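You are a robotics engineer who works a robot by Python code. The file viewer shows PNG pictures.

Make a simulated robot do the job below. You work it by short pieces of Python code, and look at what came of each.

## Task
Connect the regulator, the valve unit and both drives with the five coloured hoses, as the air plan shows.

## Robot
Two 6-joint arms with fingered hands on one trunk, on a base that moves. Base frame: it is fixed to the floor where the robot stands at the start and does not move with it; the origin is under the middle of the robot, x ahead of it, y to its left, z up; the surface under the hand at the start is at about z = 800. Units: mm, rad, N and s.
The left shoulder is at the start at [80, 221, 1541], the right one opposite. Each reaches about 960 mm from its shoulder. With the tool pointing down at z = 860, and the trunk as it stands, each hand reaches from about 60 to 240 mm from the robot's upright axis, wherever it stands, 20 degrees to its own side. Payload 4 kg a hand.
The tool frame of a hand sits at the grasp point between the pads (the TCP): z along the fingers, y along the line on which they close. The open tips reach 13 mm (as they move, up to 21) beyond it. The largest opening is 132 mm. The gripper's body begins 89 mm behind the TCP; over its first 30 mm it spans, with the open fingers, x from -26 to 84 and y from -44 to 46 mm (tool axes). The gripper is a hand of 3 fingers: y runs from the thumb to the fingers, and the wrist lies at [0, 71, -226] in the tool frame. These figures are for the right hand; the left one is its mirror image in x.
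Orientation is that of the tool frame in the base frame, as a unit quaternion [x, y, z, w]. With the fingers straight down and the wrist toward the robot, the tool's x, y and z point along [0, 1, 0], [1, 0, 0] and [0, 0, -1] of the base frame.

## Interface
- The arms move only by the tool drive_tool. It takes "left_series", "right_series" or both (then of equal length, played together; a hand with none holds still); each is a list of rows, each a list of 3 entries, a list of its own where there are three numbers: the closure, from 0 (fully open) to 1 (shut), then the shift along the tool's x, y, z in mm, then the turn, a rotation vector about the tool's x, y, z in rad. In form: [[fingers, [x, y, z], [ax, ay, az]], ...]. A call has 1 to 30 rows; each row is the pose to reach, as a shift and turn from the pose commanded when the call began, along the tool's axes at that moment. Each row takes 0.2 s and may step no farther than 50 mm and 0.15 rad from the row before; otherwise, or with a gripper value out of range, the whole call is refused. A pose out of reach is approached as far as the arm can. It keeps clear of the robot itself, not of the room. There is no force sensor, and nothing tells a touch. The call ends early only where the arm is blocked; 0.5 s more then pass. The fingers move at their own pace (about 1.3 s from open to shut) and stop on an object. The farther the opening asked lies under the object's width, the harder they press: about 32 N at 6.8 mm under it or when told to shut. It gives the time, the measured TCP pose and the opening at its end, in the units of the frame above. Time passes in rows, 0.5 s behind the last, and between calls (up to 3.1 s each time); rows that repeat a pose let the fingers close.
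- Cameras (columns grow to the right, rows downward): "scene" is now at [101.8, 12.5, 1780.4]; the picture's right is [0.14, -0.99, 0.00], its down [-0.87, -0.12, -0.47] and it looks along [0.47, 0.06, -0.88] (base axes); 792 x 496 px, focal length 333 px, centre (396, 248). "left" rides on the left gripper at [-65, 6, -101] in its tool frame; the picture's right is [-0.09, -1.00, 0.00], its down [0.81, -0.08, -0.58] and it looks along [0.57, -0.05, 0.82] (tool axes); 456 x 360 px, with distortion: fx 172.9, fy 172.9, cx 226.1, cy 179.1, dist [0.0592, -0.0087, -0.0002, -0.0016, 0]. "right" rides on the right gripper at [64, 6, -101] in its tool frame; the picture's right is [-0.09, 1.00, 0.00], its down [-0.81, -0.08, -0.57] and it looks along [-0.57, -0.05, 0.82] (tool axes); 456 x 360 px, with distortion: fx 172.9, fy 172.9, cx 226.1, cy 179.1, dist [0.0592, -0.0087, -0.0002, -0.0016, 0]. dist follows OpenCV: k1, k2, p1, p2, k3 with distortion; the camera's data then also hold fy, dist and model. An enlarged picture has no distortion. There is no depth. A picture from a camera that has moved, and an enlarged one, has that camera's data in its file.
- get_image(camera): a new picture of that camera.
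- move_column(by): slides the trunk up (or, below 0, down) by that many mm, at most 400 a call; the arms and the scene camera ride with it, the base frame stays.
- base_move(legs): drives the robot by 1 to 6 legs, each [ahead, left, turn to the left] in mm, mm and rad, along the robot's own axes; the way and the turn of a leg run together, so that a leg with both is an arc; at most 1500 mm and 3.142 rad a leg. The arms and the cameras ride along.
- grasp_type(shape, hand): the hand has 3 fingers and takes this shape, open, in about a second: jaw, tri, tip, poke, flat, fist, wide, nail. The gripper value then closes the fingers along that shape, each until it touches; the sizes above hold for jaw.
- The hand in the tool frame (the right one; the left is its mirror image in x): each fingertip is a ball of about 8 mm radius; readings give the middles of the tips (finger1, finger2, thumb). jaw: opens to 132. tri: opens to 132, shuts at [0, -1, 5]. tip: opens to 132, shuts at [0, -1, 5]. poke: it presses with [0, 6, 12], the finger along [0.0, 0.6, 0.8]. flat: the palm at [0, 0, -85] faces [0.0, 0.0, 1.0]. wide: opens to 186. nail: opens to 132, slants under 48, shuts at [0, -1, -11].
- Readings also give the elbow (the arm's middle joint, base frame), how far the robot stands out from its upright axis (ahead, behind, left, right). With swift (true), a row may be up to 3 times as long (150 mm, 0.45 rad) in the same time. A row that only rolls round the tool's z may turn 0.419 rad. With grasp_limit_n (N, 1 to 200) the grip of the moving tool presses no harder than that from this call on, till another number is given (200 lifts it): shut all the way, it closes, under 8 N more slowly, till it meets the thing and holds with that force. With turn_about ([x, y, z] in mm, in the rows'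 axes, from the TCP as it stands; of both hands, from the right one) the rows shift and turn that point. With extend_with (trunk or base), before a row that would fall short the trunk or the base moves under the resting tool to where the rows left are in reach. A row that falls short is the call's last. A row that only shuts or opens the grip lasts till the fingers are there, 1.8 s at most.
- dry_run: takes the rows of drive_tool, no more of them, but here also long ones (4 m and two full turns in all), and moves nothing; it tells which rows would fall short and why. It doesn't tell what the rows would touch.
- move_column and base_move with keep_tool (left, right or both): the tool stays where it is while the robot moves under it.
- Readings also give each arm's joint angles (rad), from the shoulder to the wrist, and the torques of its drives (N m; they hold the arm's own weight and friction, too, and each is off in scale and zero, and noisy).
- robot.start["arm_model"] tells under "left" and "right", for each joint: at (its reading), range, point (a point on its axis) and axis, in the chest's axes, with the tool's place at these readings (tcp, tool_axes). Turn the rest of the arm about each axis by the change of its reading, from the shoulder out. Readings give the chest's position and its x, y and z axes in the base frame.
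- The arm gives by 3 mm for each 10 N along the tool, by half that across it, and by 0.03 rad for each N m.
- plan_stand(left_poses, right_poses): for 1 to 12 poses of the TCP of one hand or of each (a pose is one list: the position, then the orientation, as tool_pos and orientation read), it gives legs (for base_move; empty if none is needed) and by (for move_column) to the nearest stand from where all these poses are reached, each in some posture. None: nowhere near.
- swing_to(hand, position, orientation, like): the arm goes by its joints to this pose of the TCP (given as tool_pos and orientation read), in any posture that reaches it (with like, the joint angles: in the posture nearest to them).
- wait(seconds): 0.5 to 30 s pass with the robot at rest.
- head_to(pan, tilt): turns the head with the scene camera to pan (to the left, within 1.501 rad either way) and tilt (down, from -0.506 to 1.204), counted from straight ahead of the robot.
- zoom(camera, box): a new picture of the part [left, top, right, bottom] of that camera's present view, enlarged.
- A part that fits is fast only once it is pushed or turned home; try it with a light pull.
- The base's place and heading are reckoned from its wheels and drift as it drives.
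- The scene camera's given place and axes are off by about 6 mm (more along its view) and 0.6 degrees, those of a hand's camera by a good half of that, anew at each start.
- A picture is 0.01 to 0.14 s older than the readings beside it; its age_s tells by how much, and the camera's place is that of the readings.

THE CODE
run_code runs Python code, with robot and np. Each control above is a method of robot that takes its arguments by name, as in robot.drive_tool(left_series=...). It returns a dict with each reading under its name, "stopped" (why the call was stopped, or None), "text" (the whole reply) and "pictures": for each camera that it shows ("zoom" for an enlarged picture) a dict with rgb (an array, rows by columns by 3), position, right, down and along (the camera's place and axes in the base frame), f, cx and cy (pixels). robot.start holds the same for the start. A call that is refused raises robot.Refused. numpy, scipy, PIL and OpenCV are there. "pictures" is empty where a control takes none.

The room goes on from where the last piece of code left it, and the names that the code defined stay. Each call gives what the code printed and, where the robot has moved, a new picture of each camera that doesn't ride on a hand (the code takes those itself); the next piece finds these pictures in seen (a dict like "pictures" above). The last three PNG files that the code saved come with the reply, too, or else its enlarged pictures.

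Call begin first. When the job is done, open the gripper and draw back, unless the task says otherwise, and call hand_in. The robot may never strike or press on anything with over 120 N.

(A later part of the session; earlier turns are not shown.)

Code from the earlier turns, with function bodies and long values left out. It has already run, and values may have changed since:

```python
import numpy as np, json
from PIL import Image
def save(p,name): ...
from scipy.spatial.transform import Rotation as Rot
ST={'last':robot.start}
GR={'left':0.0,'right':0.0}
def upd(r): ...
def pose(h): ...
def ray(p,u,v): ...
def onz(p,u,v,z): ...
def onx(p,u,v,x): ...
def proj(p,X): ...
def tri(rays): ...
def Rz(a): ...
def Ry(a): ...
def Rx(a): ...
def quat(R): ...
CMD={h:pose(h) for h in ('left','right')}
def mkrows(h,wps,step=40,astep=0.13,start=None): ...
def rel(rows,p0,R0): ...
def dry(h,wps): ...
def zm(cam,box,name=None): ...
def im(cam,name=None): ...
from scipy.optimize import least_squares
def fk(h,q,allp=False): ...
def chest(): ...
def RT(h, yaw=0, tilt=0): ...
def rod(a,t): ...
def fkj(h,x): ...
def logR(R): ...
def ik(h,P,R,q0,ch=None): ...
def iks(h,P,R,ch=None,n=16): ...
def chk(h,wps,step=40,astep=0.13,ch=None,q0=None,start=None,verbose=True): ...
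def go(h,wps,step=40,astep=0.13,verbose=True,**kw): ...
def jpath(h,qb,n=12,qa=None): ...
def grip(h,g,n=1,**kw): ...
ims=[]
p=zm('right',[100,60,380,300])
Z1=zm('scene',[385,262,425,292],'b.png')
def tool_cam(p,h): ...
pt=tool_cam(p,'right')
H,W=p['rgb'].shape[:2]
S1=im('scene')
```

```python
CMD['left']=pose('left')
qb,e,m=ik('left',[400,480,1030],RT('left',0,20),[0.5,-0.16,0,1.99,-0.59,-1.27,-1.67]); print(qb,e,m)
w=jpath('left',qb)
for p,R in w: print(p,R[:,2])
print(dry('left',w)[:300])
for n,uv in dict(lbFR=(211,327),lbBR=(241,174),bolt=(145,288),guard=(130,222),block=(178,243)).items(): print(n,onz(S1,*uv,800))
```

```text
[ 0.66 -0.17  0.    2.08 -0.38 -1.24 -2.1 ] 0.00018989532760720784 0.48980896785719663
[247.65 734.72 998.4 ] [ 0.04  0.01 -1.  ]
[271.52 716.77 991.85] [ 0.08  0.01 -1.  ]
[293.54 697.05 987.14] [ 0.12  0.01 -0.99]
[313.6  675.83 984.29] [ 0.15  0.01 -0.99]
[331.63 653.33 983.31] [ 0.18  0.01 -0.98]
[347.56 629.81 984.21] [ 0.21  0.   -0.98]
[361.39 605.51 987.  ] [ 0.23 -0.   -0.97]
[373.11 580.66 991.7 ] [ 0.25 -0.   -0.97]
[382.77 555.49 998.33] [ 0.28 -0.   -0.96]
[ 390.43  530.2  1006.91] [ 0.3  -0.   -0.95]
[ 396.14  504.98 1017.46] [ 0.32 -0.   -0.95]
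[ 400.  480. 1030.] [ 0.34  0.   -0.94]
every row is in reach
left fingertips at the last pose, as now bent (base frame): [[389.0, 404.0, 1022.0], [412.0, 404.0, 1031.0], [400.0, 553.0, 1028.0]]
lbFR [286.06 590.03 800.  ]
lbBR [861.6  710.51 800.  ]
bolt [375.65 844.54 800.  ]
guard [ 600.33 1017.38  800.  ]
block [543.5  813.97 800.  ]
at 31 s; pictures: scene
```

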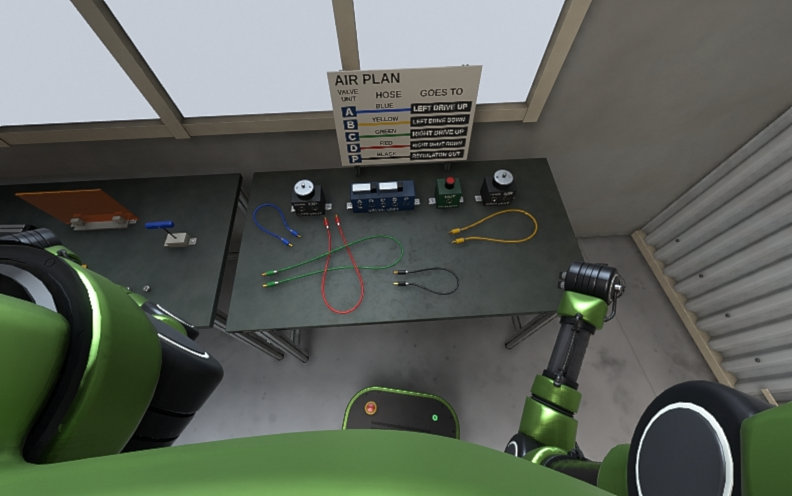

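```python
r=go('left',w)
qs=np.array([-0.2,0.4,0,1.2,-0.7,-1.7,-1.5])
for cz in (1520,1470,1420):
  ch=(np.array([0,0,cz]),np.eye(3))
  for yaw,z in ((10,845),(10,920),(100,812)):
    print('cz',cz,'yaw',yaw,'z',z,' cols y=+100..-500')
    for x in (400,480,560,640):
        row=[]
        for y in (100,0,-100,-200,-300,-400,-500):
            q0=qs.copy(); q0[6]-=np.radians(yaw)*0.8
            q,e,m=ik('right',[x,y,z],RT('right',yaw,5),q0,ch); row.append('%.2f'%m if e<1 else ' -  ')
        print('  ',x,' '.join(row))
```

```text
left t 36.6 pos [ 399.9  478.1 1030. ] err [-0.1 -1.9  0. ] rerr [0.21 0.08 0.15] open 132.2 q [0.654, -0.18, 0.0, 2.091, -0.382, -1.239, -2.098]
cz 1520 yaw 10 z 845  cols y=+100..-500
   400 0.21 0.22 0.33 0.51 0.72 0.92 0.86
   480 0.39 0.34 0.41 0.55 0.72 0.88 0.99
   560  -   0.52 0.53 0.62 0.76 0.91 0.92
   640  -    -    -   0.62 0.69 0.59  -  
cz 1520 yaw 10 z 920  cols y=+100..-500
   400 0.01 0.04 0.16 0.34 0.56 0.70 0.74
   480 0.14 0.15 0.24 0.38 0.54 0.70 0.84
   560 0.35 0.29 0.34 0.44 0.58 0.72 0.86
   640  -   0.48 0.48 0.55 0.66 0.79 0.82
cz 1520 yaw 100 z 812  cols y=+100..-500
   400 0.82 0.54 0.10  -    -    -    -  
   480 0.68 0.37  -    -    -    -    -  
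   560 0.63 0.26  -    -    -    -    -  
   640  -   0.25  -    -    -    -    -  
cz 1470 yaw 10 z 845  cols y=+100..-500
   400 0.07 0.10 0.21 0.40 0.61 0.77 0.77
   480 0.21 0.21 0.30 0.44 0.60 0.76 0.90
   560 0.33 0.35 0.40 0.50 0.63 0.78 0.92
   640  -    -   0.56 0.61 0.72 0.86 0.68
cz 1470 yaw 10 z 920  cols y=+100..-500
   400  -    -   0.05 0.23 0.44 0.56 0.67
   480 0.02 0.04 0.13 0.27 0.43 0.58 0.71
   560 0.19 0.17 0.23 0.33 0.46 0.60 0.73
   640  -   0.34 0.36 0.43 0.54 0.67 0.81
cz 1470 yaw 100 z 812  cols y=+100..-500
   400 0.73 0.48 0.08  -    -    -    -  
   480 0.59 0.32  -    -    -    -    -  
   560 0.50 0.22  -    -    -    -    -  
   640 0.15 0.15  -    -    -    -    -  
cz 1420 yaw 10 z 845  cols y=+100..-500
   400  -    -   0.10 0.28 0.50 0.63 0.70
   480 0.08 0.10 0.18 0.32 0.49 0.64 0.78
   560 0.26 0.23 0.28 0.39 0.52 0.66 0.80
   640  -   0.42 0.42 0.49 0.60 0.73 0.88
cz 1420 yaw 10 z 920  cols y=+100..-500
   400  -    -    -   0.12 0.32 0.44 0.57
   480  -    -   0.03 0.16 0.32 0.46 0.59
   560 0.07 0.06 0.12 0.23 0.35 0.48 0.61
   640 0.33 0.22 0.25 0.32 0.43 0.55 0.69
cz 1420 yaw 100 z 812  cols y=+100..-500
   400 0.65 0.43 0.07  -    -    -    -  
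   480 0.52 0.28  -    -    -    -    -  
   560 0.43 0.19  -    -    -    -    -  
   640 0.38 0.12  -    -    -    -    -
at 37 s; pictures: scene
```

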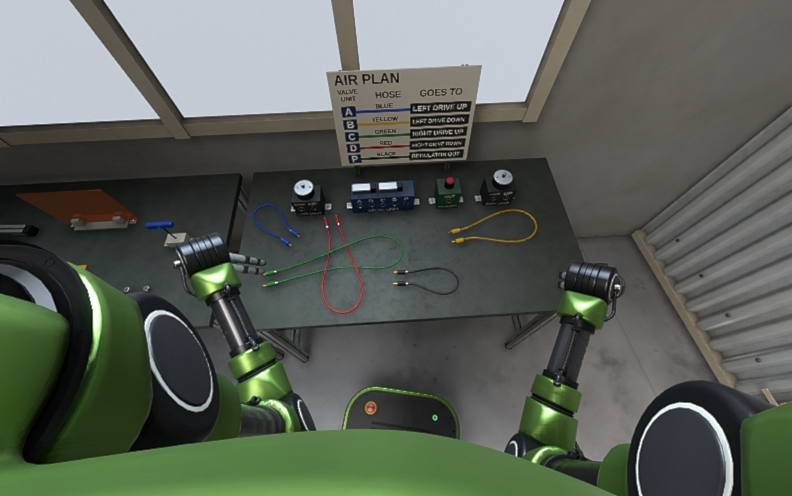

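```python
BY=11.2
def sync():
    for h in('left','right'): CMD[h]=pose(h)
def B(u,v,z): return Rz(BY)@np.array([u,v,z],float)
def toB(X): return Rz(-BY)@np.array(X,float)
def base_to(u,v,**kw):
    x,y,th=ST['last']['robot x, y, heading']; T=B(u,v,0)
    dth=np.radians(BY)-th; legs=[]
    if abs(dth)>0.02: legs.append([0,0,float(dth)]); th+=dth
    d=Rz(-np.degrees(th))@(T-np.array([x,y,0])); legs.append([float(d[0]),float(d[1]),0])
    r=upd(robot.base_move(legs=legs,**kw)); sync()
    print('base',r['stopped'],r['robot x, y, heading'],toB([*r['robot x, y, heading'][:2],0]),r['t'],r['text'].split('\n')[-1])
    return r
def col(by,**kw):
    r=upd(robot.move_column(by=by,**kw)); sync(); print('col',r['stopped'],r['chest position'],r['t']); return r
base_to(110,-70)
col(-80)
upd(robot.head_to(pan=0.0,tilt=0.95))
print(ST['last']['text'])
```

```text
base None [121.9, -48.6, 0.195] [110.14 -71.35   0.  ] 39.5 head pan, tilt: [0.136, 1.073]
col None [122.1, -45.6, 1460.4] 41.2
t: 42.3
left_tool_pos: [417.7, 500.9, 951.7]
left_orientation: [0.98, 0.099, 0.172, -0.019]
left_opening: 132.2
left_shape: jaw
left_fingertips: [[-11.4, 73.7, 4.7], [11.2, 74.0, 4.8], [0.9, -75.1, 5.0]]
left_joint angles: [0.656, -0.182, 0.0, 2.093, -0.38, -1.241, -2.098]
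left_joint torques: [-1.98, 7.0, -0.68, 10.65, -0.3, 0.57, -0.29]
left_elbow: [136.0, 162.1, 1083.1]
right_tool_pos: [662.8, -327.3, 928.1]
right_orientation: [-0.096, 0.971, 0.022, 0.217]
right_opening: 15.5
right_shape: jaw
right_fingertips: [[12.2, 16.7, 5.1], [-11.7, 15.4, 5.5], [0.1, -17.0, 3.9]]
right_joint angles: [0.297, -0.173, 0.0, 1.993, -0.578, -1.251, -1.682]
right_joint torques: [-1.04, 7.82, -2.74, 7.28, -0.22, 0.16, -0.22]
right_elbow: [216.2, -248.3, 1084.2]
trunk travel left (down, up): [-713.0, 127.0]
robot x, y, heading: [122.0, -48.6, 0.195]
stands out: [502.0, 290.0, 565.0, 444.0]
chest position: [122.1, -45.6, 1460.4]
chest axes: [[0.9805, 0.1964, -0.0012], [-0.1964, 0.9805, -0.0001], [0.0012, 0.0004, 1.0]]
head pan, tilt: [0.0, 0.951]
at 42 s; pictures: scene
```

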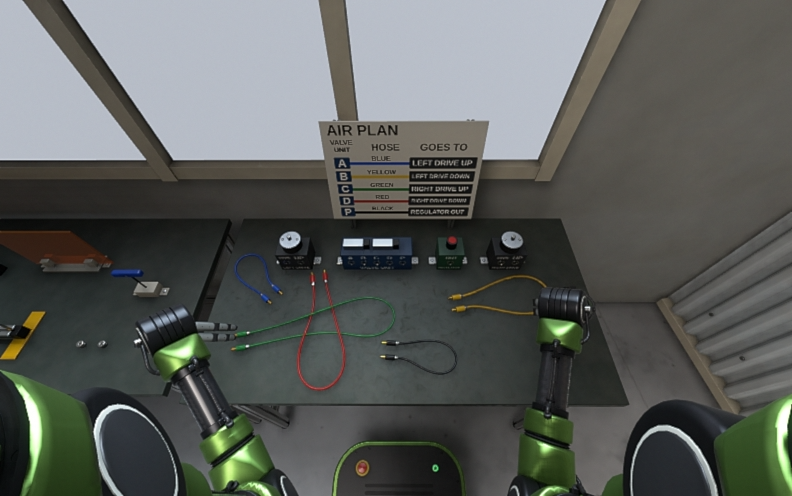

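```python
S2=seen['scene']
def RB(h,yaw=0,tilt=5,roll=0): return Rz(BY+yaw)@Rx(roll)@RT(h,0,tilt)
def onu(p,a,b,u):
    o,d=ray(p,a,b); n=B(1,0,0); return o+d*(u-o@n)/(d@n)
ZV=zm('scene',[330,228,430,280],'a.png')
grip('right',0.4)
w=[(B(660,-200,930),RB('right',0,10)),(B(690,-70,880),RB('right',0,10))]
if chk('right',w): go('right',w)
p=im('right'); 
def rs(p,name,k=1):
    I=Image.fromarray(np.rot90(p['rgb'],2)); I.resize((I.width*k,I.height*k),Image.BICUBIC).save(name)
rs(p,'b.png',2)
```

```text
chk right maxerr 0.0 margin 0.15 dq 0.16 [-0.56  0.48  0.    1.08 -0.68 -1.79 -1.02]
right t 47.0 pos [691.3  66.5 879.5] err [ 0.84  1.15 -0.5 ] rerr [-0.28 -0.06 -0.04] open 79.7 q [-0.562, 0.468, 0.0, 1.094, -0.686, -1.799, -1.021]
at 47 s; pictures: scene, a.png, b.png
```

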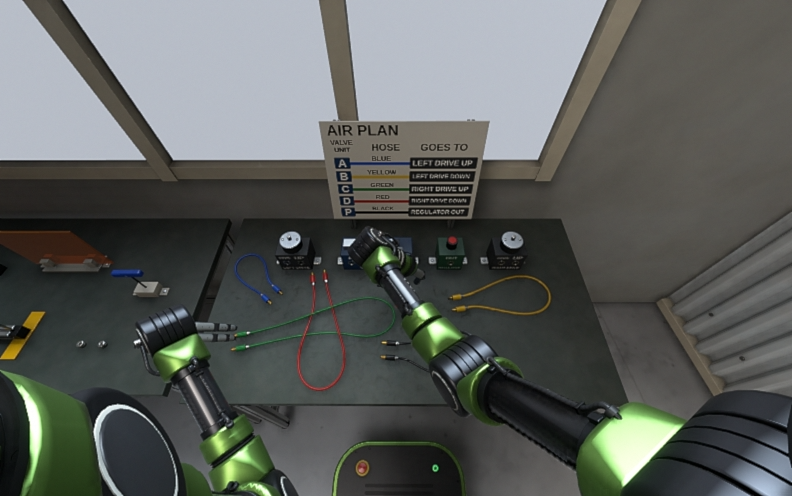

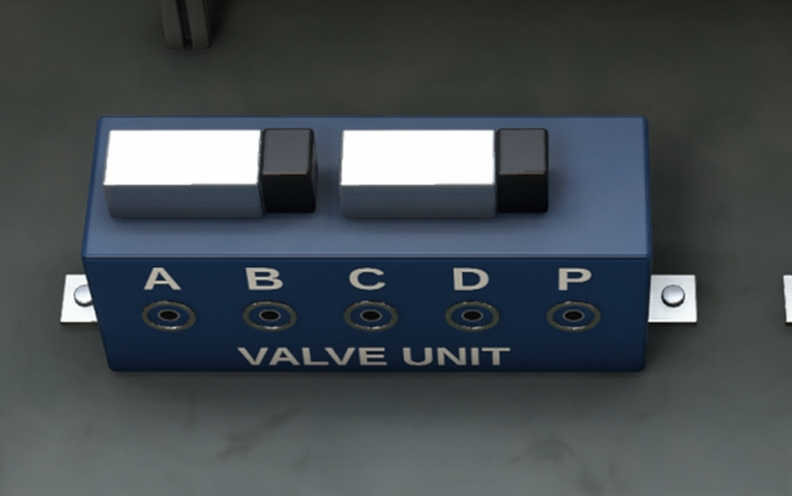

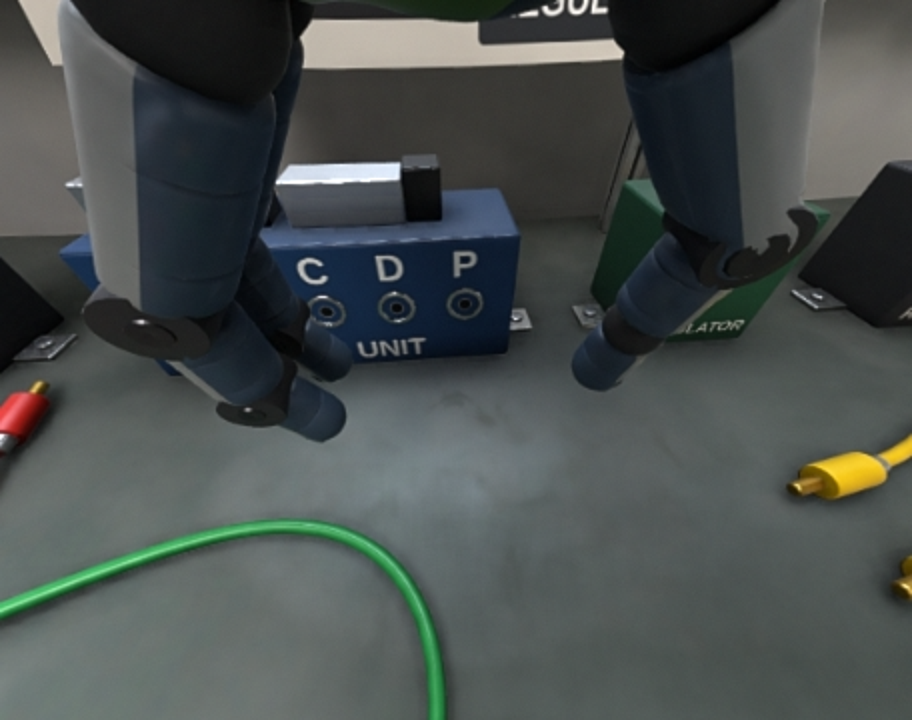

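```python
def un(u,v,k=1): return (455-((u+0.5)/k-0.5),359-((v+0.5)/k-0.5))
for n,a,b in [('C',(370,315),(326,311)),('D',(472,315),(396,307)),('P',(574,315),(464,303)),('corner',(646,370),(509,351))]:
    X,e=tri([ray(ZV,*a),ray(p,*un(*b,2))]); print(n,toB(X),e)
    if n=='P': XP=X
def zat(cam,X,w=76,pic=None):
    pic=pic or im(cam); u,v=proj(pic,X)[0]; H,W=pic['rgb'].shape[:2]; hh=w*H/W
    l=np.clip(u-w/2,0,W-w); t=np.clip(v-hh/2,0,H-hh)
    z=zm(cam,[l,t,l+w,t+hh])
    if cam!='scene': z['tool']=pose(cam)
    return z
z=zat('right',XP); rs(z,'a.png',2); print(z['f'],z['cx'],z['cy'],proj(z,XP))
```

```text
C [770.04  -5.95 853.86] [1.75, 1.75]
D [771.72 -44.32 852.13] [2.51, 2.51]
P [776.16 -83.54 847.51] [2.86, 2.86]
corner [ 781.12 -114.62  800.18] [2.05, 2.05]
1041.6 258.2 12.7 [[226.41 183.5 ]]
at 47 s; pictures: a.png
```

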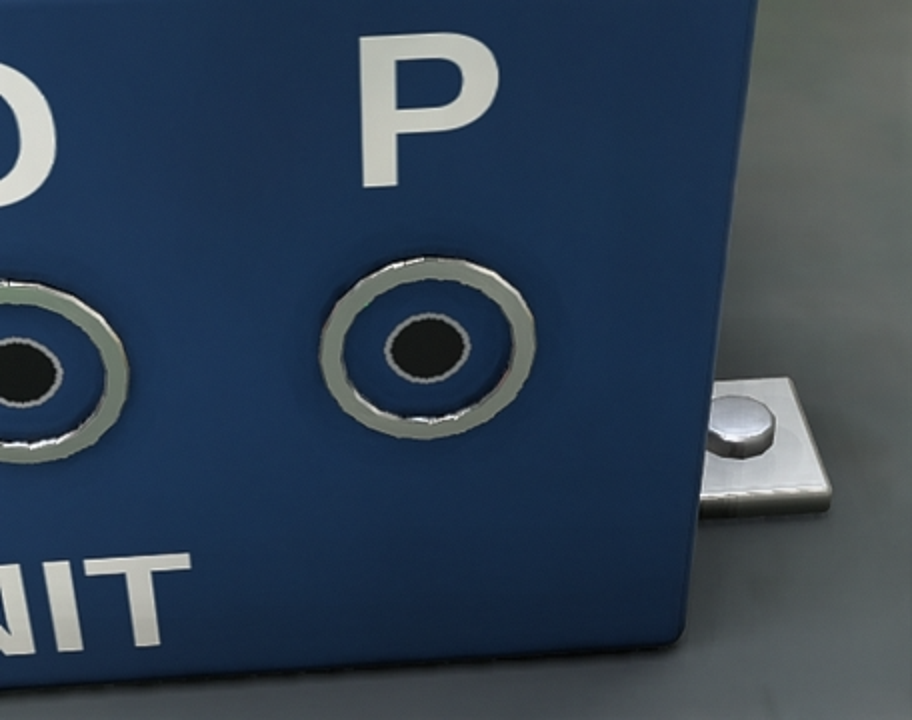

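```python
from scipy.ndimage import map_coordinates, gaussian_filter
from scipy.optimize import minimize
from PIL import ImageDraw
TH=np.linspace(0,2*np.pi,48,endpoint=False)
def circ(X,r,n=None):
    e1=B(0,1,0); e2=np.array([0,0,1.]); return X+r*(np.outer(np.cos(TH),e1)+np.outer(np.sin(TH),e2))
def findport(z,X,rad=45):
    g=gaussian_filter(z['rgb'].astype(float)[:,:,:2].mean(2),0.7); c=proj(z,X)[0]
    offs={r:proj(z,circ(X,r))-c for r in(1.5,2.8,3.3,3.8,4.6)}
    def S(o,cs): 
        P=cs[:,None,:]+o[None]; return map_coordinates(g,[P[...,1],P[...,0]],order=1,mode='nearest')
    def score(cs,s=1):
        rim=S(offs[3.8]*s,cs); ins=S(offs[2.8]*s,cs); ins2=S(offs[1.5]*s,cs); out=S(offs[4.6]*s,cs)
        return np.mean(np.clip(rim-np.maximum(ins,out),-20,40),1)-0.3*ins2.mean(1)-0.3*ins.mean(1)
    gx=np.arange(-rad,rad+1,1.5); cs=c+np.stack(np.meshgrid(gx,gx),-1).reshape(-1,2)
    best=max(((sc.max(),s,cs[sc.argmax()]) for s in(0.93,1,1.07) for sc in [score(cs,s)]),key=lambda t:t[0])
    # refine: radial edge of the dark disc
    c0=best[2]; s=best[1]; d=offs[3.8]/3.8
    for it in range(2):
        rr=np.linspace(2.4,4.6,45)*s; P=c0+d[:,None,:]*rr[None,:,None]; V=map_coordinates(g,[P[...,1],P[...,0]],order=1,mode='nearest')
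        k=np.argmax(V,1); rk=rr[k]; A=np.c_[np.ones(48),np.cos(TH),np.sin(TH)]; wt=np.ones(48)
        for j in range(5):
            sol=np.linalg.lstsq(A*wt[:,None],rk*wt,rcond=None)[0]; res=rk-A@sol; wt=1/(1+(res/0.15)**2)
        c0=c0+d[0]*sol[1]+d[12]*sol[2]
    return c0,best[0],sol[0],float(np.median(np.abs(res)))
c,sc,r_,res=findport(z,XP); print(c,sc,r_,res, un(428,348,2))
PORT={'P':B(777,-83,847),'D':B(777,-44,847),'C':B(777,-5,847),'B':B(777,34,847),'A':B(777,73,847)}
OBS=[]
def look(h,names,rad=50,store=True,show=None):
    pic=im(h); out={}; tiles=[]
    for n in names:
        z=zat(h,PORT[n],pic=pic); c,sc,r_,res=findport(z,PORT[n],rad)
        out[n]=(z,c); ok=res<0.12 and sc>0
        print('  ',n,'d',c-proj(z,PORT[n])[0],'sc %.1f r %.2f res %.2f'%(sc,r_,res),ok)
        if store and ok: OBS.append(dict(h=h,n=n,z={k:v for k,v in z.items() if k!='rgb'},c=c))
    return out
grip('right',0.0)
views=[((690,-65,880),0,10,0),((735,-60,860),0,5,0),((660,-70,850),0,25,0),((700,-110,860),15,10,0),((700,-20,860),-10,15,0),((730,-60,900),0,0,-10),((700,-60,850),0,30,15),((690,-130,900),30,5,-15)]
for pos,yaw,tilt,roll in views:
    w=[(B(*pos),RB('right',yaw,tilt,roll))]
    if chk('right',w,verbose=False):
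        go('right',w,verbose=False); upd(robot.wait(seconds=0.5)); print(pos,yaw,tilt,roll,ST['last']['t']); look('right','PDC',rad=60)
    else: print('skip',pos)
```

```text
[241.68 185.15] 26.88877213154074 3.8269106310093575 0.0388290237480069 (241.25, 185.25)
(690, -65, 880) 0 10 0 49.6
   P d [11.4   4.32] sc 25.6 r 3.87 res 0.05 True
   D d [16.55  4.74] sc 27.6 r 3.87 res 0.05 True
   C d [21.35  5.14] sc 28.3 r 3.86 res 0.04 True
(735, -60, 860) 0 5 0 51.1
   P d [25.27  0.8 ] sc 23.1 r 3.89 res 0.04 True
   D d [32.4   1.33] sc 21.8 r 3.87 res 0.07 True
   C d [39.28  1.93] sc 25.6 r 3.87 res 0.06 True
(660, -70, 850) 0 25 0 53.0
   P d [16.45 -0.65] sc 26.7 r 3.85 res 0.05 True
   D d [21.1  -0.18] sc 25.8 r 3.83 res 0.04 True
   C d [25.64  0.44] sc 26.7 r 3.84 res 0.04 True
(700, -110, 860) 15 10 0 54.7
   P d [14.88  5.37] sc 25.7 r 3.82 res 0.04 True
   D d [17.2   6.17] sc 28.3 r 3.80 res 0.04 True
   C d [18.8   6.74] sc 28.2 r 3.81 res 0.03 True
(700, -20, 860) -10 15 0 56.7
   P d [16.71  3.63] sc 26.8 r 3.89 res 0.06 True
   D d [23.84  3.47] sc 23.8 r 3.89 res 0.05 True
   C d [31.85  3.43] sc 24.0 r 3.89 res 0.04 True
skip (730, -60, 900)
(700, -60, 850) 0 30 15 58.6
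   P d [14.7   2.11] sc 26.5 r 3.84 res 0.05 True
   D d [19.14  1.21] sc 22.3 r 3.84 res 0.05 True
   C d [23.06  0.39] sc 27.1 r 3.83 res 0.03 True
(690, -130, 900) 30 5 -15 61.1
   P d [14.67  7.27] sc 26.6 r 3.81 res 0.04 True
   D d [16.19  8.71] sc 29.6 r 3.81 res 0.05 True
   C d [17.21  9.77] sc 29.0 r 3.81 res 0.04 True
at 61 s; pictures: scene, 106_zoom.png, 107_zoom.png, 108_zoom.png
```

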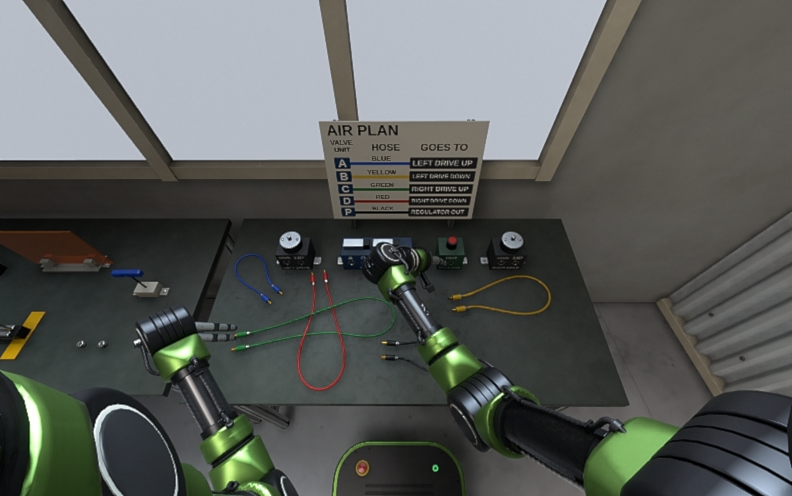

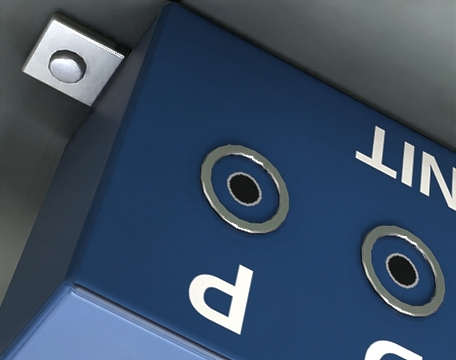

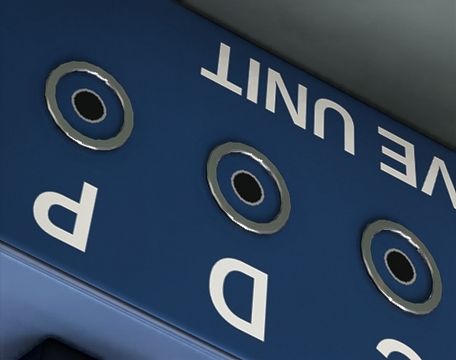

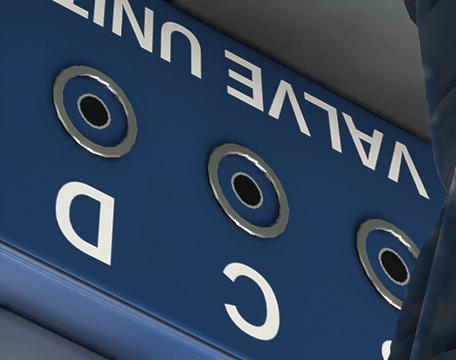

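```python
for o in OBS[::3]:
    z=o['z'];P,R=z['tool']; print(R.T@(z['position']-P), np.round(R.T@z['along'],4).tolist())
HE={'right':np.zeros(6),'left':np.zeros(6)}
def fix(z,h,he=None):
    he=HE[h] if he is None else he
    C=np.array([z['right'],z['down'],z['along']]).T; q=dict(z)
    q['position']=np.array(z['position'])+C@he[:3]; C=C@Rot.from_rotvec(np.radians(he[3:])).as_matrix()
    q['right'],q['down'],q['along']=C.T; return q
def ba(obs,h,usehe=True):
    names=sorted(set(o['n'] for o in obs))
    def f(x):
        he=x[:6] if usehe else HE[h]; r=[]
        for o in obs:
            X=x[6+3*names.index(o['n']):][:3]; r.append((proj(fix(o['z'],h,he),X)[0]-o['c'])/2.0)
        return np.r_[np.concatenate(r),x[:3]/3,x[3:6]/0.35]
    s=least_squares(f,np.r_[np.zeros(6),np.concatenate([PORT[n] for n in names])])
    cov=np.linalg.inv(s.jac.T@s.jac); print('he',s.x[:6],'sd',np.sqrt(np.diag(cov))[:6],'rms px',2*np.sqrt(np.mean(s.fun[:-6]**2)))
    out={n:s.x[6+3*i:9+3*i] for i,n in enumerate(names)}
    for n in names: print(n,toB(out[n]),np.sqrt(np.diag(cov))[6+3*names.index(n):][:3])
    return s.x[:6],out,2*s.fun[:-6].reshape(-1,2)
he,out,res=ba(OBS,'right'); print(res.T)
_=ba(OBS,'right',False)
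```

```text
[  63.69    4.7  -100.66] [-0.5736, -0.0554, 0.8173]
[  64.04    5.92 -100.85] [-0.5721, -0.0522, 0.8185]
[ 65.17   5.64 -99.68] [-0.5721, -0.0514, 0.8186]
[ 64.83   6.45 -99.74] [-0.5713, -0.0521, 0.8191]
[  63.42    4.8  -100.62] [-0.5741, -0.0517, 0.8172]
[  62.62    5.97 -101.27] [-0.5721, -0.0536, 0.8184]
[ 65.73   6.58 -99.56] [-0.5724, -0.0549, 0.8182]
he [-4.19 -0.38  0.04  0.41  0.57 -0.02] sd [0.87 1.01 1.44 0.21 0.18 0.23] rms px 2.1229066091437057
C [777.91  -1.64 845.45] [0.85 0.79 0.78]
D [777.59 -41.99 845.44] [0.79 0.67 0.72]
P [777.26 -82.14 845.44] [0.76 0.6  0.7 ]
[[ 4.04  3.85  3.9  -1.49 -2.57 -3.79 -3.39 -3.25 -3.06  1.86  2.21  2.71  0.07  0.12  0.01  0.3   0.44  0.23 -1.22 -0.66  0.38]
 [-0.76 -0.74 -0.68  2.44  2.75  3.07  3.19  2.52  1.72 -2.03 -1.76 -1.34 -0.98 -1.42 -1.96 -1.37 -1.67 -1.74 -1.16 -0.18  1.13]]
he [0. 0. 0. 0. 0. 0.] sd [3.   3.   3.   0.35 0.35 0.35] rms px 2.905190013173076
C [778.13  -0.02 847.41] [0.42 0.3  0.3 ]
D [777.7  -40.01 847.51] [0.44 0.21 0.3 ]
P [777.24 -79.9  847.63] [0.45 0.15 0.3 ]
at 61 s; pictures: none, as the robot has not moved
```

```python
HE['right']=he
PORT.update(out); dv=(out['C']-out['P'])/2; PORT['B']=out['C']+dv; PORT['A']=out['C']+2*dv
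print('row yaw',np.degrees(np.arctan2(-dv[0],dv[1])))
for n,uv in dict(far=(390,343),near=(390,357)).items(): print(n,toB(onz(S2,*uv,807.5)))
w=[(B(620,-90,900),RB('right',45,5),0.6),(B(530,-70,870),RB('right',90,5))]
if chk('right',w): go('right',w)
upd(robot.wait(seconds=0.5))
p=im('right'); rs(p,'a.png',2)
```

```text
row yaw 10.735370812627847
far [536.28 -50.46 807.5 ]
near [497.75 -50.98 807.5 ]
chk right maxerr 0.0 margin 0.46 dq 0.10 [-0.64 -0.12  0.    1.83 -0.38 -1.11 -2.41]
right t 63.8 pos [533.3  35.7 870.1] err [-0.2   1.42  0.1 ] rerr [-0.05  0.24  0.02] open 51.8 q [-0.632, -0.124, 0.0, 1.838, -0.37, -1.112, -2.414]
at 64 s; pictures: scene, a.png
```

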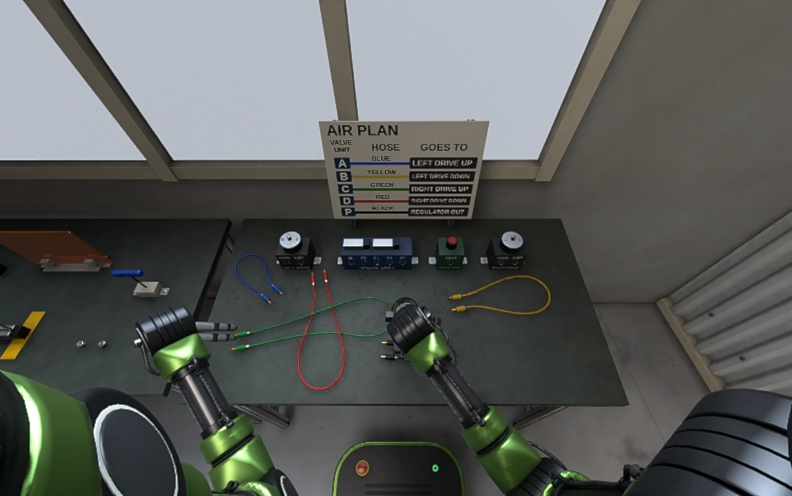

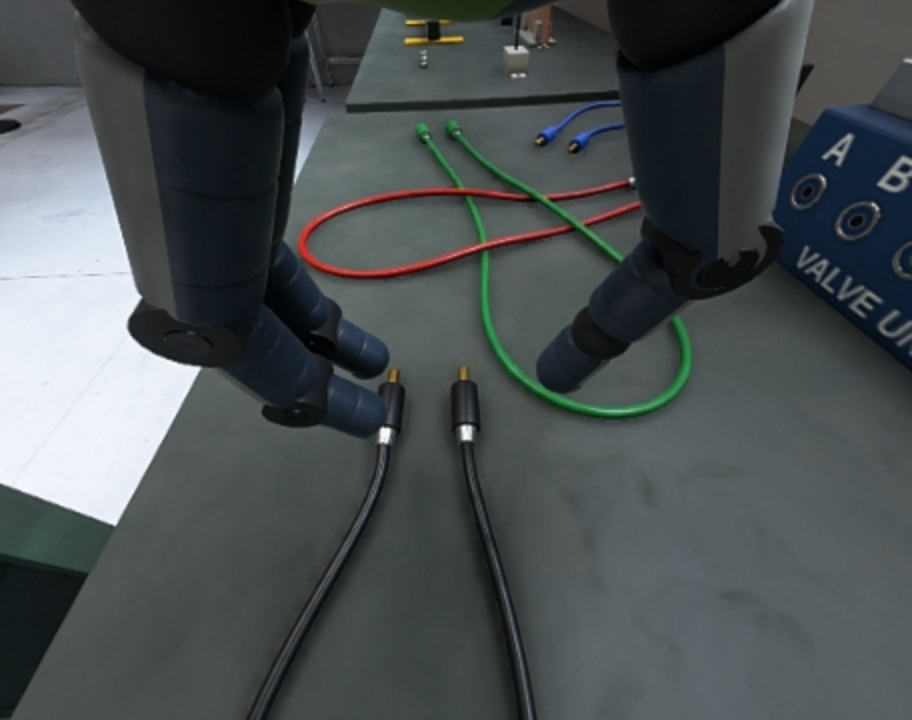

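```python
def dirv(yaw,pitch=0):
    a=np.radians(yaw);b=np.radians(pitch); return np.array([np.cos(a)*np.cos(b),np.sin(a)*np.cos(b),np.sin(b)])
PL=dict(L=26.,r=7.5,pl=14.,pr=3.)
def sil(C,F,d):
    # returns 3D points, tangents, labels
    P=[];T=[];Lb=[]
    w=C-F; ax=w@d; wp=w-ax*d; D=np.linalg.norm(wp); e1=wp/D; e2=np.cross(d,e1)
    def side(r,ss,lb):
        c=r/D; s_=np.sqrt(1-c*c)
        for sg in(1,-1):
            for s in ss: P.append(F-s*d+r*(c*e1+sg*s_*e2));T.append(d);Lb.append(lb)
    def arc(r,s,angs,lb):
        for a in np.radians(angs):
            P.append(F-s*d+r*(np.cos(a)*e1+np.sin(a)*e2));T.append(-np.sin(a)*e1+np.cos(a)*e2);Lb.append(lb)
    L,r,pl,pr=PL['L'],PL['r'],PL['pl'],PL['pr']
    side(r,np.linspace(2,L-2,14),'side')
    hid=(r-pr)*max(0,-ax)/D
    side(pr,np.linspace(-pl+2,-min(hid+2,pl-3),8),'pin')
    arc(r-0.2,0.2,np.linspace(-70,70,15),'front')
    arc(pr-0.5,-pl+0.2,np.linspace(-60,60,7),'tip')
    if ax<-L: arc(r-0.2,L-0.2,np.r_[np.linspace(100,125,4),-np.linspace(100,125,4)],'rear')
    else: arc(r-0.2,L-0.2,np.linspace(-70,70,11),'rear')
    return np.array(P),np.array(T),np.array(Lb)
def edges(z,F,d,rng):
    if '_g' not in z: z['_g']=gaussian_filter(np.sqrt(z['rgb'].astype(float))*16,(0.8,0.8,0))
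    P,T,Lb=sil(np.array(z['position']),F,d); uv=proj(z,P); t=proj(z,P+0.1*T)-uv; t/=np.linalg.norm(t,axis=1)[:,None]; n=np.c_[-t[:,1],t[:,0]]
    k=np.arange(-rng,rng+0.01,0.25); V=0
    for o in(-1.5,0,1.5):
        Q=uv[:,None]+n[:,None]*k[None,:,None]+o*t[:,None]
        V=V+np.stack([map_coordinates(z['_g'][...,c],[Q[...,1],Q[...,0]],order=1,mode='nearest') for c in range(3)],-1)/3
    G=np.gradient(V,axis=1)*4; Gm=G.mean(-1,keepdims=True); G=np.sqrt((Gm[...,0])**2+4*((G-Gm)**2).mean(-1))
    Gw=G*np.exp(-0.5*(k/(rng*0.8))**2); j=Gw.argmax(1); st=G[np.arange(len(j)),j]
    H,W=z['rgb'].shape[:2]; ins=(uv[:,0]>3)&(uv[:,0]<W-3)&(uv[:,1]>3)&(uv[:,1]<H-3)
    return uv+n*k[j][:,None],n,np.clip(st/8,0,1)*ins,Lb
def fitplug(zs,F,yaw,pitch=0,zfix=None,zsd=0.05,psd=0.05,rngs=(16,10,6,4,3),p0=None):
    x=np.r_[F,yaw,pitch]; p0=pitch if p0 is None else p0
    for rng in rngs:
        E=[edges(z,x[:3],dirv(x[3],x[4]),rng) for z in zs]; x0=x.copy()
        def f(y):
            r=[]
            for z,(q,n,w,Lb) in zip(zs,E):
                P=sil(np.array(z['position']),y[:3],dirv(y[3],y[4]))[0]
                r.append(np.sum((proj(z,P)-q)*n,1)*w if len(P)==len(q) else np.zeros(len(q)))
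            return np.concatenate(r)
        def ff(y):
            r=f(y); c=rng/4; r=np.sign(r)*c*np.sqrt(np.log1p((r/c)**2))
            return np.r_[r,0 if zfix is None else (y[2]-zfix)/zsd,(y[4]-p0)/psd]
        x=least_squares(ff,x).x
    r=f(x)
    return x,float(np.median(np.abs(r)))
def over(z,x,k=2,extra=None):
    I=Image.fromarray(z['rgb']).resize((z['rgb'].shape[1]*k,z['rgb'].shape[0]*k),Image.BICUBIC); D=ImageDraw.Draw(I)
    if x is not None:
        for u,v in (proj(z,sil(np.array(z['position']),x[:3],dirv(x[3],x[4]))[0])+0.5)*k: D.ellipse([u-1.2,v-1.2,u+1.2,v+1.2],fill=(255,0,255))
    if extra is not None:
        for u,v in (proj(z,extra)+0.5)*k: D.ellipse([u-1.2,v-1.2,u+1.2,v+1.2],fill=(0,255,255))
    return I.rotate(180) if z['rgb'].shape[1]<500 else I
pf=fix(p,'right')
tip=onz(pf,*un(463,367,2),809); back=onz(pf,*un(467,443,2),808); d=(tip-back)/np.linalg.norm(tip-back); print(toB(tip),toB(back),np.linalg.norm(tip-back))
F=tip-14*d; yaw=np.degrees(np.arctan2(d[1],d[0]))
z=fix(zat('right',F-10*d),'right')
x,res=fitplug([z],F,yaw,zfix=807.5); print(toB(x[:3]),x[3]-BY,res)
x2,res=fitplug([z],x[:3],x[3],rngs=(5,3,3)); print(toB(x2[:3]),x2[3]-BY,res)
over(z,x).save('a.png')
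```

```text
[539.85 -20.34 809.  ] [537.36 -67.1  808.  ] 46.8378607023479
[538.76 -32.76 807.49] 86.61656176957354 0.3715527806831778
[538.82 -32.05 806.41] 86.62323679710217 0.2680470787038505
at 64 s; pictures: a.png
```

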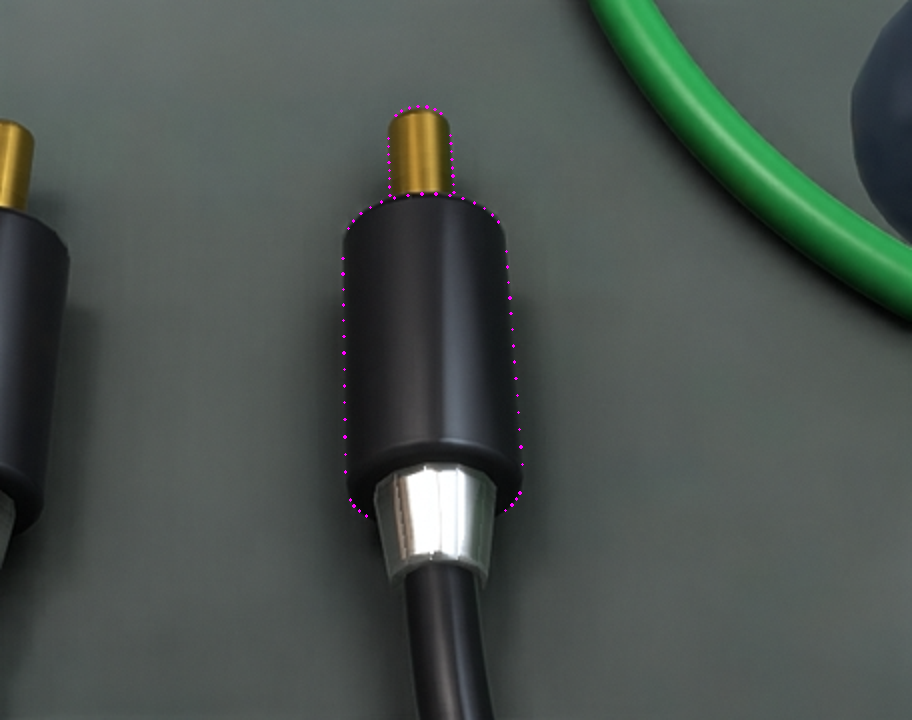

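```python
XB_far=x.copy()
S3=im('scene'); Z=zm('scene',[425,225,565,325],'a.png')
# scene camera offset from known port P
print('P by scene',toB(onu(ZV,574,315,777.3)),toB(PORT['P']))
for n,uv in dict(reg=(449,263),rdown=(502,263),rup=(515,263),ldown=(288,263),lup=(302,263)).items(): print(n,toB(onu(S2,*uv,777)))
for n,uv in dict(yfar=(457,297),ynear=(460,309),yapex=(550,296),tR=(600,330),tL=(205,330),tF=(400,404),redL=(313,279),redR=(325,277),blue1=(266,299),blue2=(276,290),g1=(243,334),g2=(241,348)).items(): print(n,toB(onz(S2,*uv,805)))
```

```text
P by scene [777.3  -86.41 844.8 ] [777.26 -82.14 845.44]
reg [ 777.   -230.49  842.82]
rdown [ 777.   -394.33  843.56]
rup [ 777.   -434.48  843.74]
ldown [777.   268.89 840.59]
lup [777.   225.37 840.79]
yfar [ 679.41 -250.81  805.  ]
ynear [ 640.09 -255.59  805.  ]
yapex [ 683.58 -532.49  805.  ]
tR [ 576.5  -645.88  805.  ]
tL [573.3  475.03 805.  ]
tF [381.6  -77.49 805.  ]
redL [740.69 193.13 805.  ]
redR [748.02 156.52 805.  ]
blue1 [671.08 324.27 805.  ]
blue2 [701.63 300.65 805.  ]
g1 [561.85 364.04 805.  ]
g2 [521.98 358.8  805.  ]
at 64 s; pictures: a.png
```

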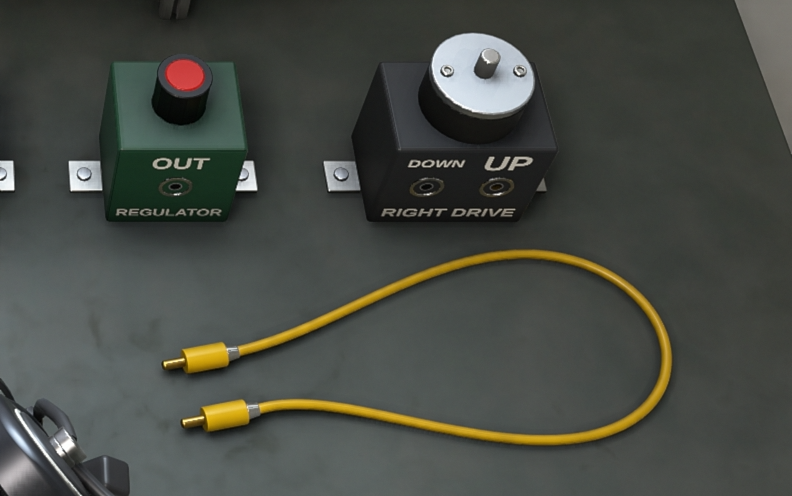

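```python
w=[(B(600,-250,900),RB('right',30,5)),(B(675,-528,860),RB('right',0,0))]
if chk('right',w): go('right',w)
upd(robot.grasp_type(shape='nail',hand='right')); r=grip('right',0.85); print(r['right_opening'],r['right_fingertips'])
upd(robot.wait(seconds=0.5))
p=im('right'); rs(p,'a.png',2)
```

```text
chk right maxerr 0.0 margin 0.50 dq 0.13 [ 0.33  0.37  0.    1.19 -0.67 -1.36 -1.82]
right t 69.2 pos [ 764.9 -388.2  860.6] err [ 0.2  -1.36  0.6 ] rerr [0.09 0.24 0.05] open 51.8 q [0.339, 0.37, 0.0, 1.199, -0.668, -1.358, -1.833]
19.8 [[12.2, 17.7, -10.5], [-11.9, 18.6, -10.8], [-0.1, -18.7, -12.2]]
at 73 s; pictures: scene, a.png
```

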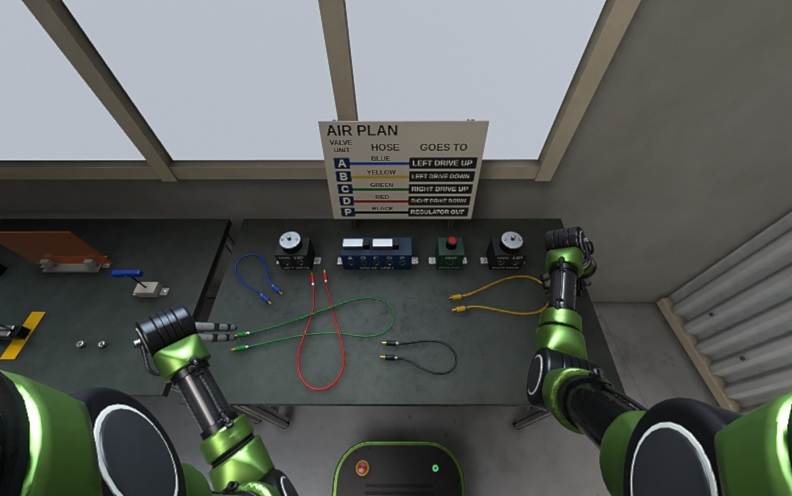

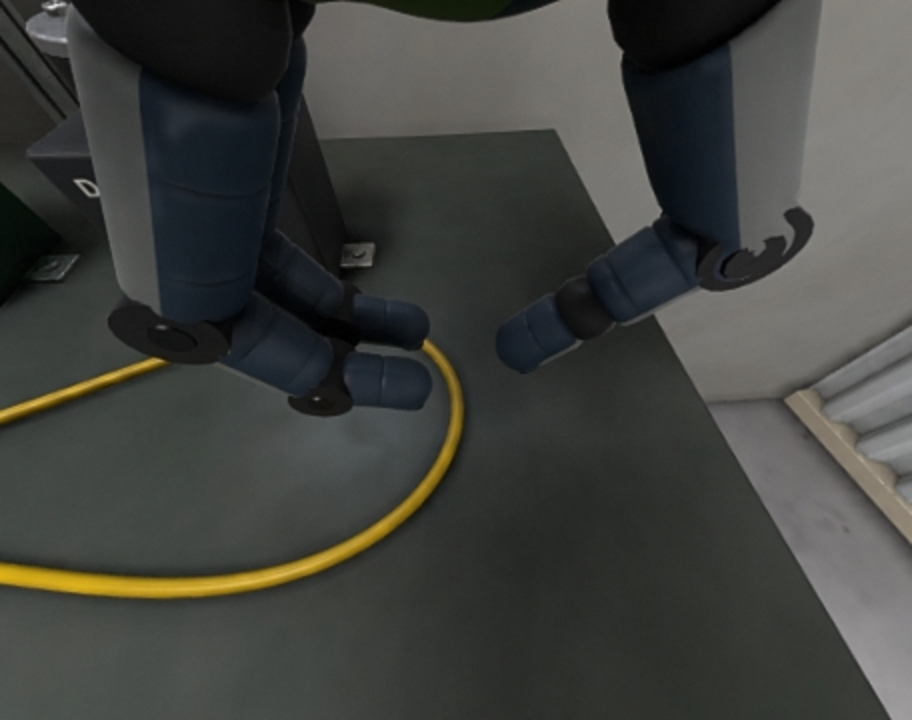

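```python
pf=fix(p,'right')
for uv in [(447,365),(458,405),(452,445)]: print(toB(onz(pf,*un(*uv,2),802.5)))
A=onz(pf,*un(458,405,2),802.5)
upd(robot.grasp_type(shape='jaw',hand='right')); GR['right']=0; grip('right',0.85)
go('right',[(A+[0,0,30],None)]); go('right',[(np.r_[A[:2],814.0],None)],step=6)
print(ST['last']['right_fingertips'],ST['last']['right_joint torques'])
r=grip('right',0.99,grasp_limit_n=6); print(r['right_opening'],r['right_fingertips'])
rs(zat('right',A,w=150),'a.png',2)
```

```text
[ 715.62 -529.    802.5 ]
[ 690.55 -532.89  802.5 ]
[ 669.76 -528.18  802.5 ]
right t 77.5 pos [ 780.7 -388.8  831.8] err [-0.21 -0.19 -0.7 ] rerr [ 0.09  0.24 -0.18] open 20.8 q [0.337, 0.438, 0.0, 1.016, -0.688, -1.271, -1.756]
right t 78.7 pos [ 782.4 -387.7  814.6] err [1.49 0.91 0.6 ] rerr [0.1  0.13 0.05] open 20.9 q [0.335, 0.463, 0.0, 0.922, -0.703, -1.216, -1.707]
[[11.5, 16.7, 4.3], [-12.8, 17.3, 4.4], [-0.3, -19.1, 4.3]] [-1.91, 18.44, -2.68, 5.22, -0.2, -0.09, -0.25]
0.1 [[12.5, 4.7, 6.0], [-12.0, 6.3, 6.3], [-0.2, -9.3, 5.0]]
at 80 s; pictures: scene, a.png
```

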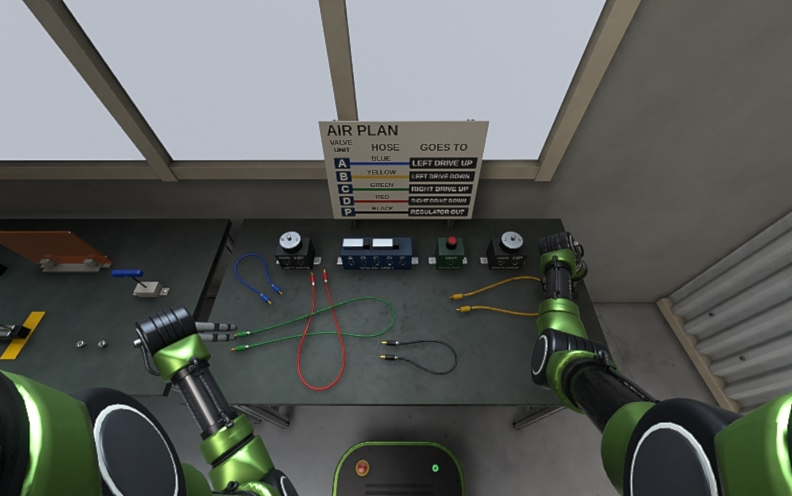

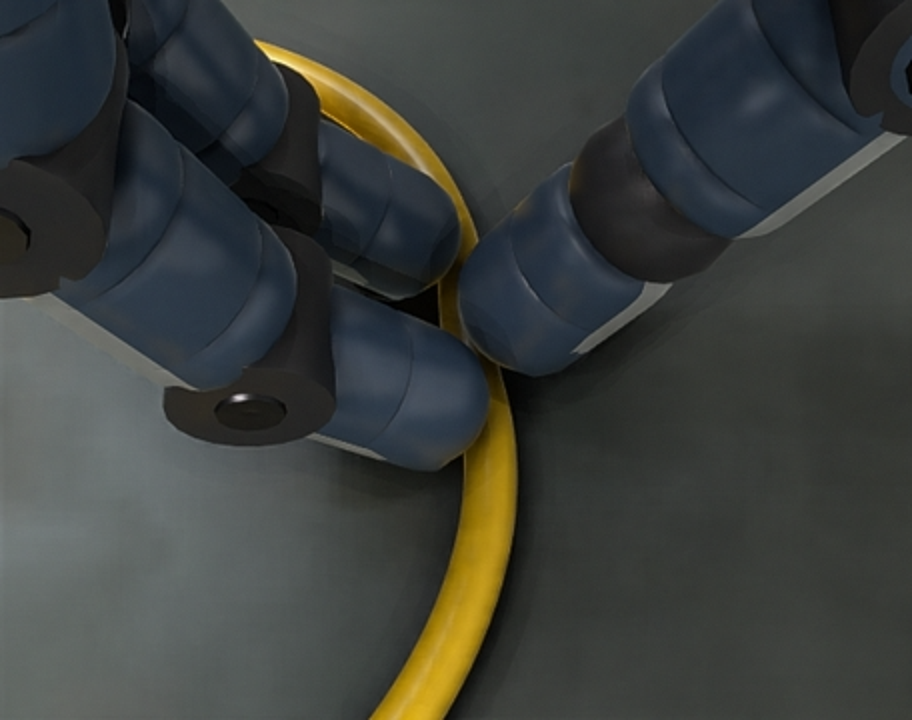

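```python
P0=CMD['right'][0].copy()
go('right',[(P0+[0,0,1.5],None),(P0+B(-12,-72,1.5),None)],step=8)
rs(zat('right',CMD['right'][0]-[0,0,10],w=200),'a.png',2)
grip('right',0.85,grasp_limit_n=200)
go('right',[(CMD['right'][0]+[0,0,70],None)],step=15)
zm('scene',[425,225,605,345],'b.png');
```

```text
right t 83.0 pos [ 784.2 -459.3  815. ] err [ 1.08  2.27 -0.5 ] rerr [-0.02  0.23 -0.06] open 0.1 q [0.466, 0.531, 0.0, 0.812, -0.698, -1.101, -1.785]
right t 86.5 pos [ 784.5 -460.7  885. ] err [ 1.38  0.87 -0.5 ] rerr [0.09 0.24 0.05] open 19.3 q [0.466, 0.471, 0.0, 1.117, -0.639, -1.297, -1.95]
at 87 s; pictures: scene, a.png, b.png
```

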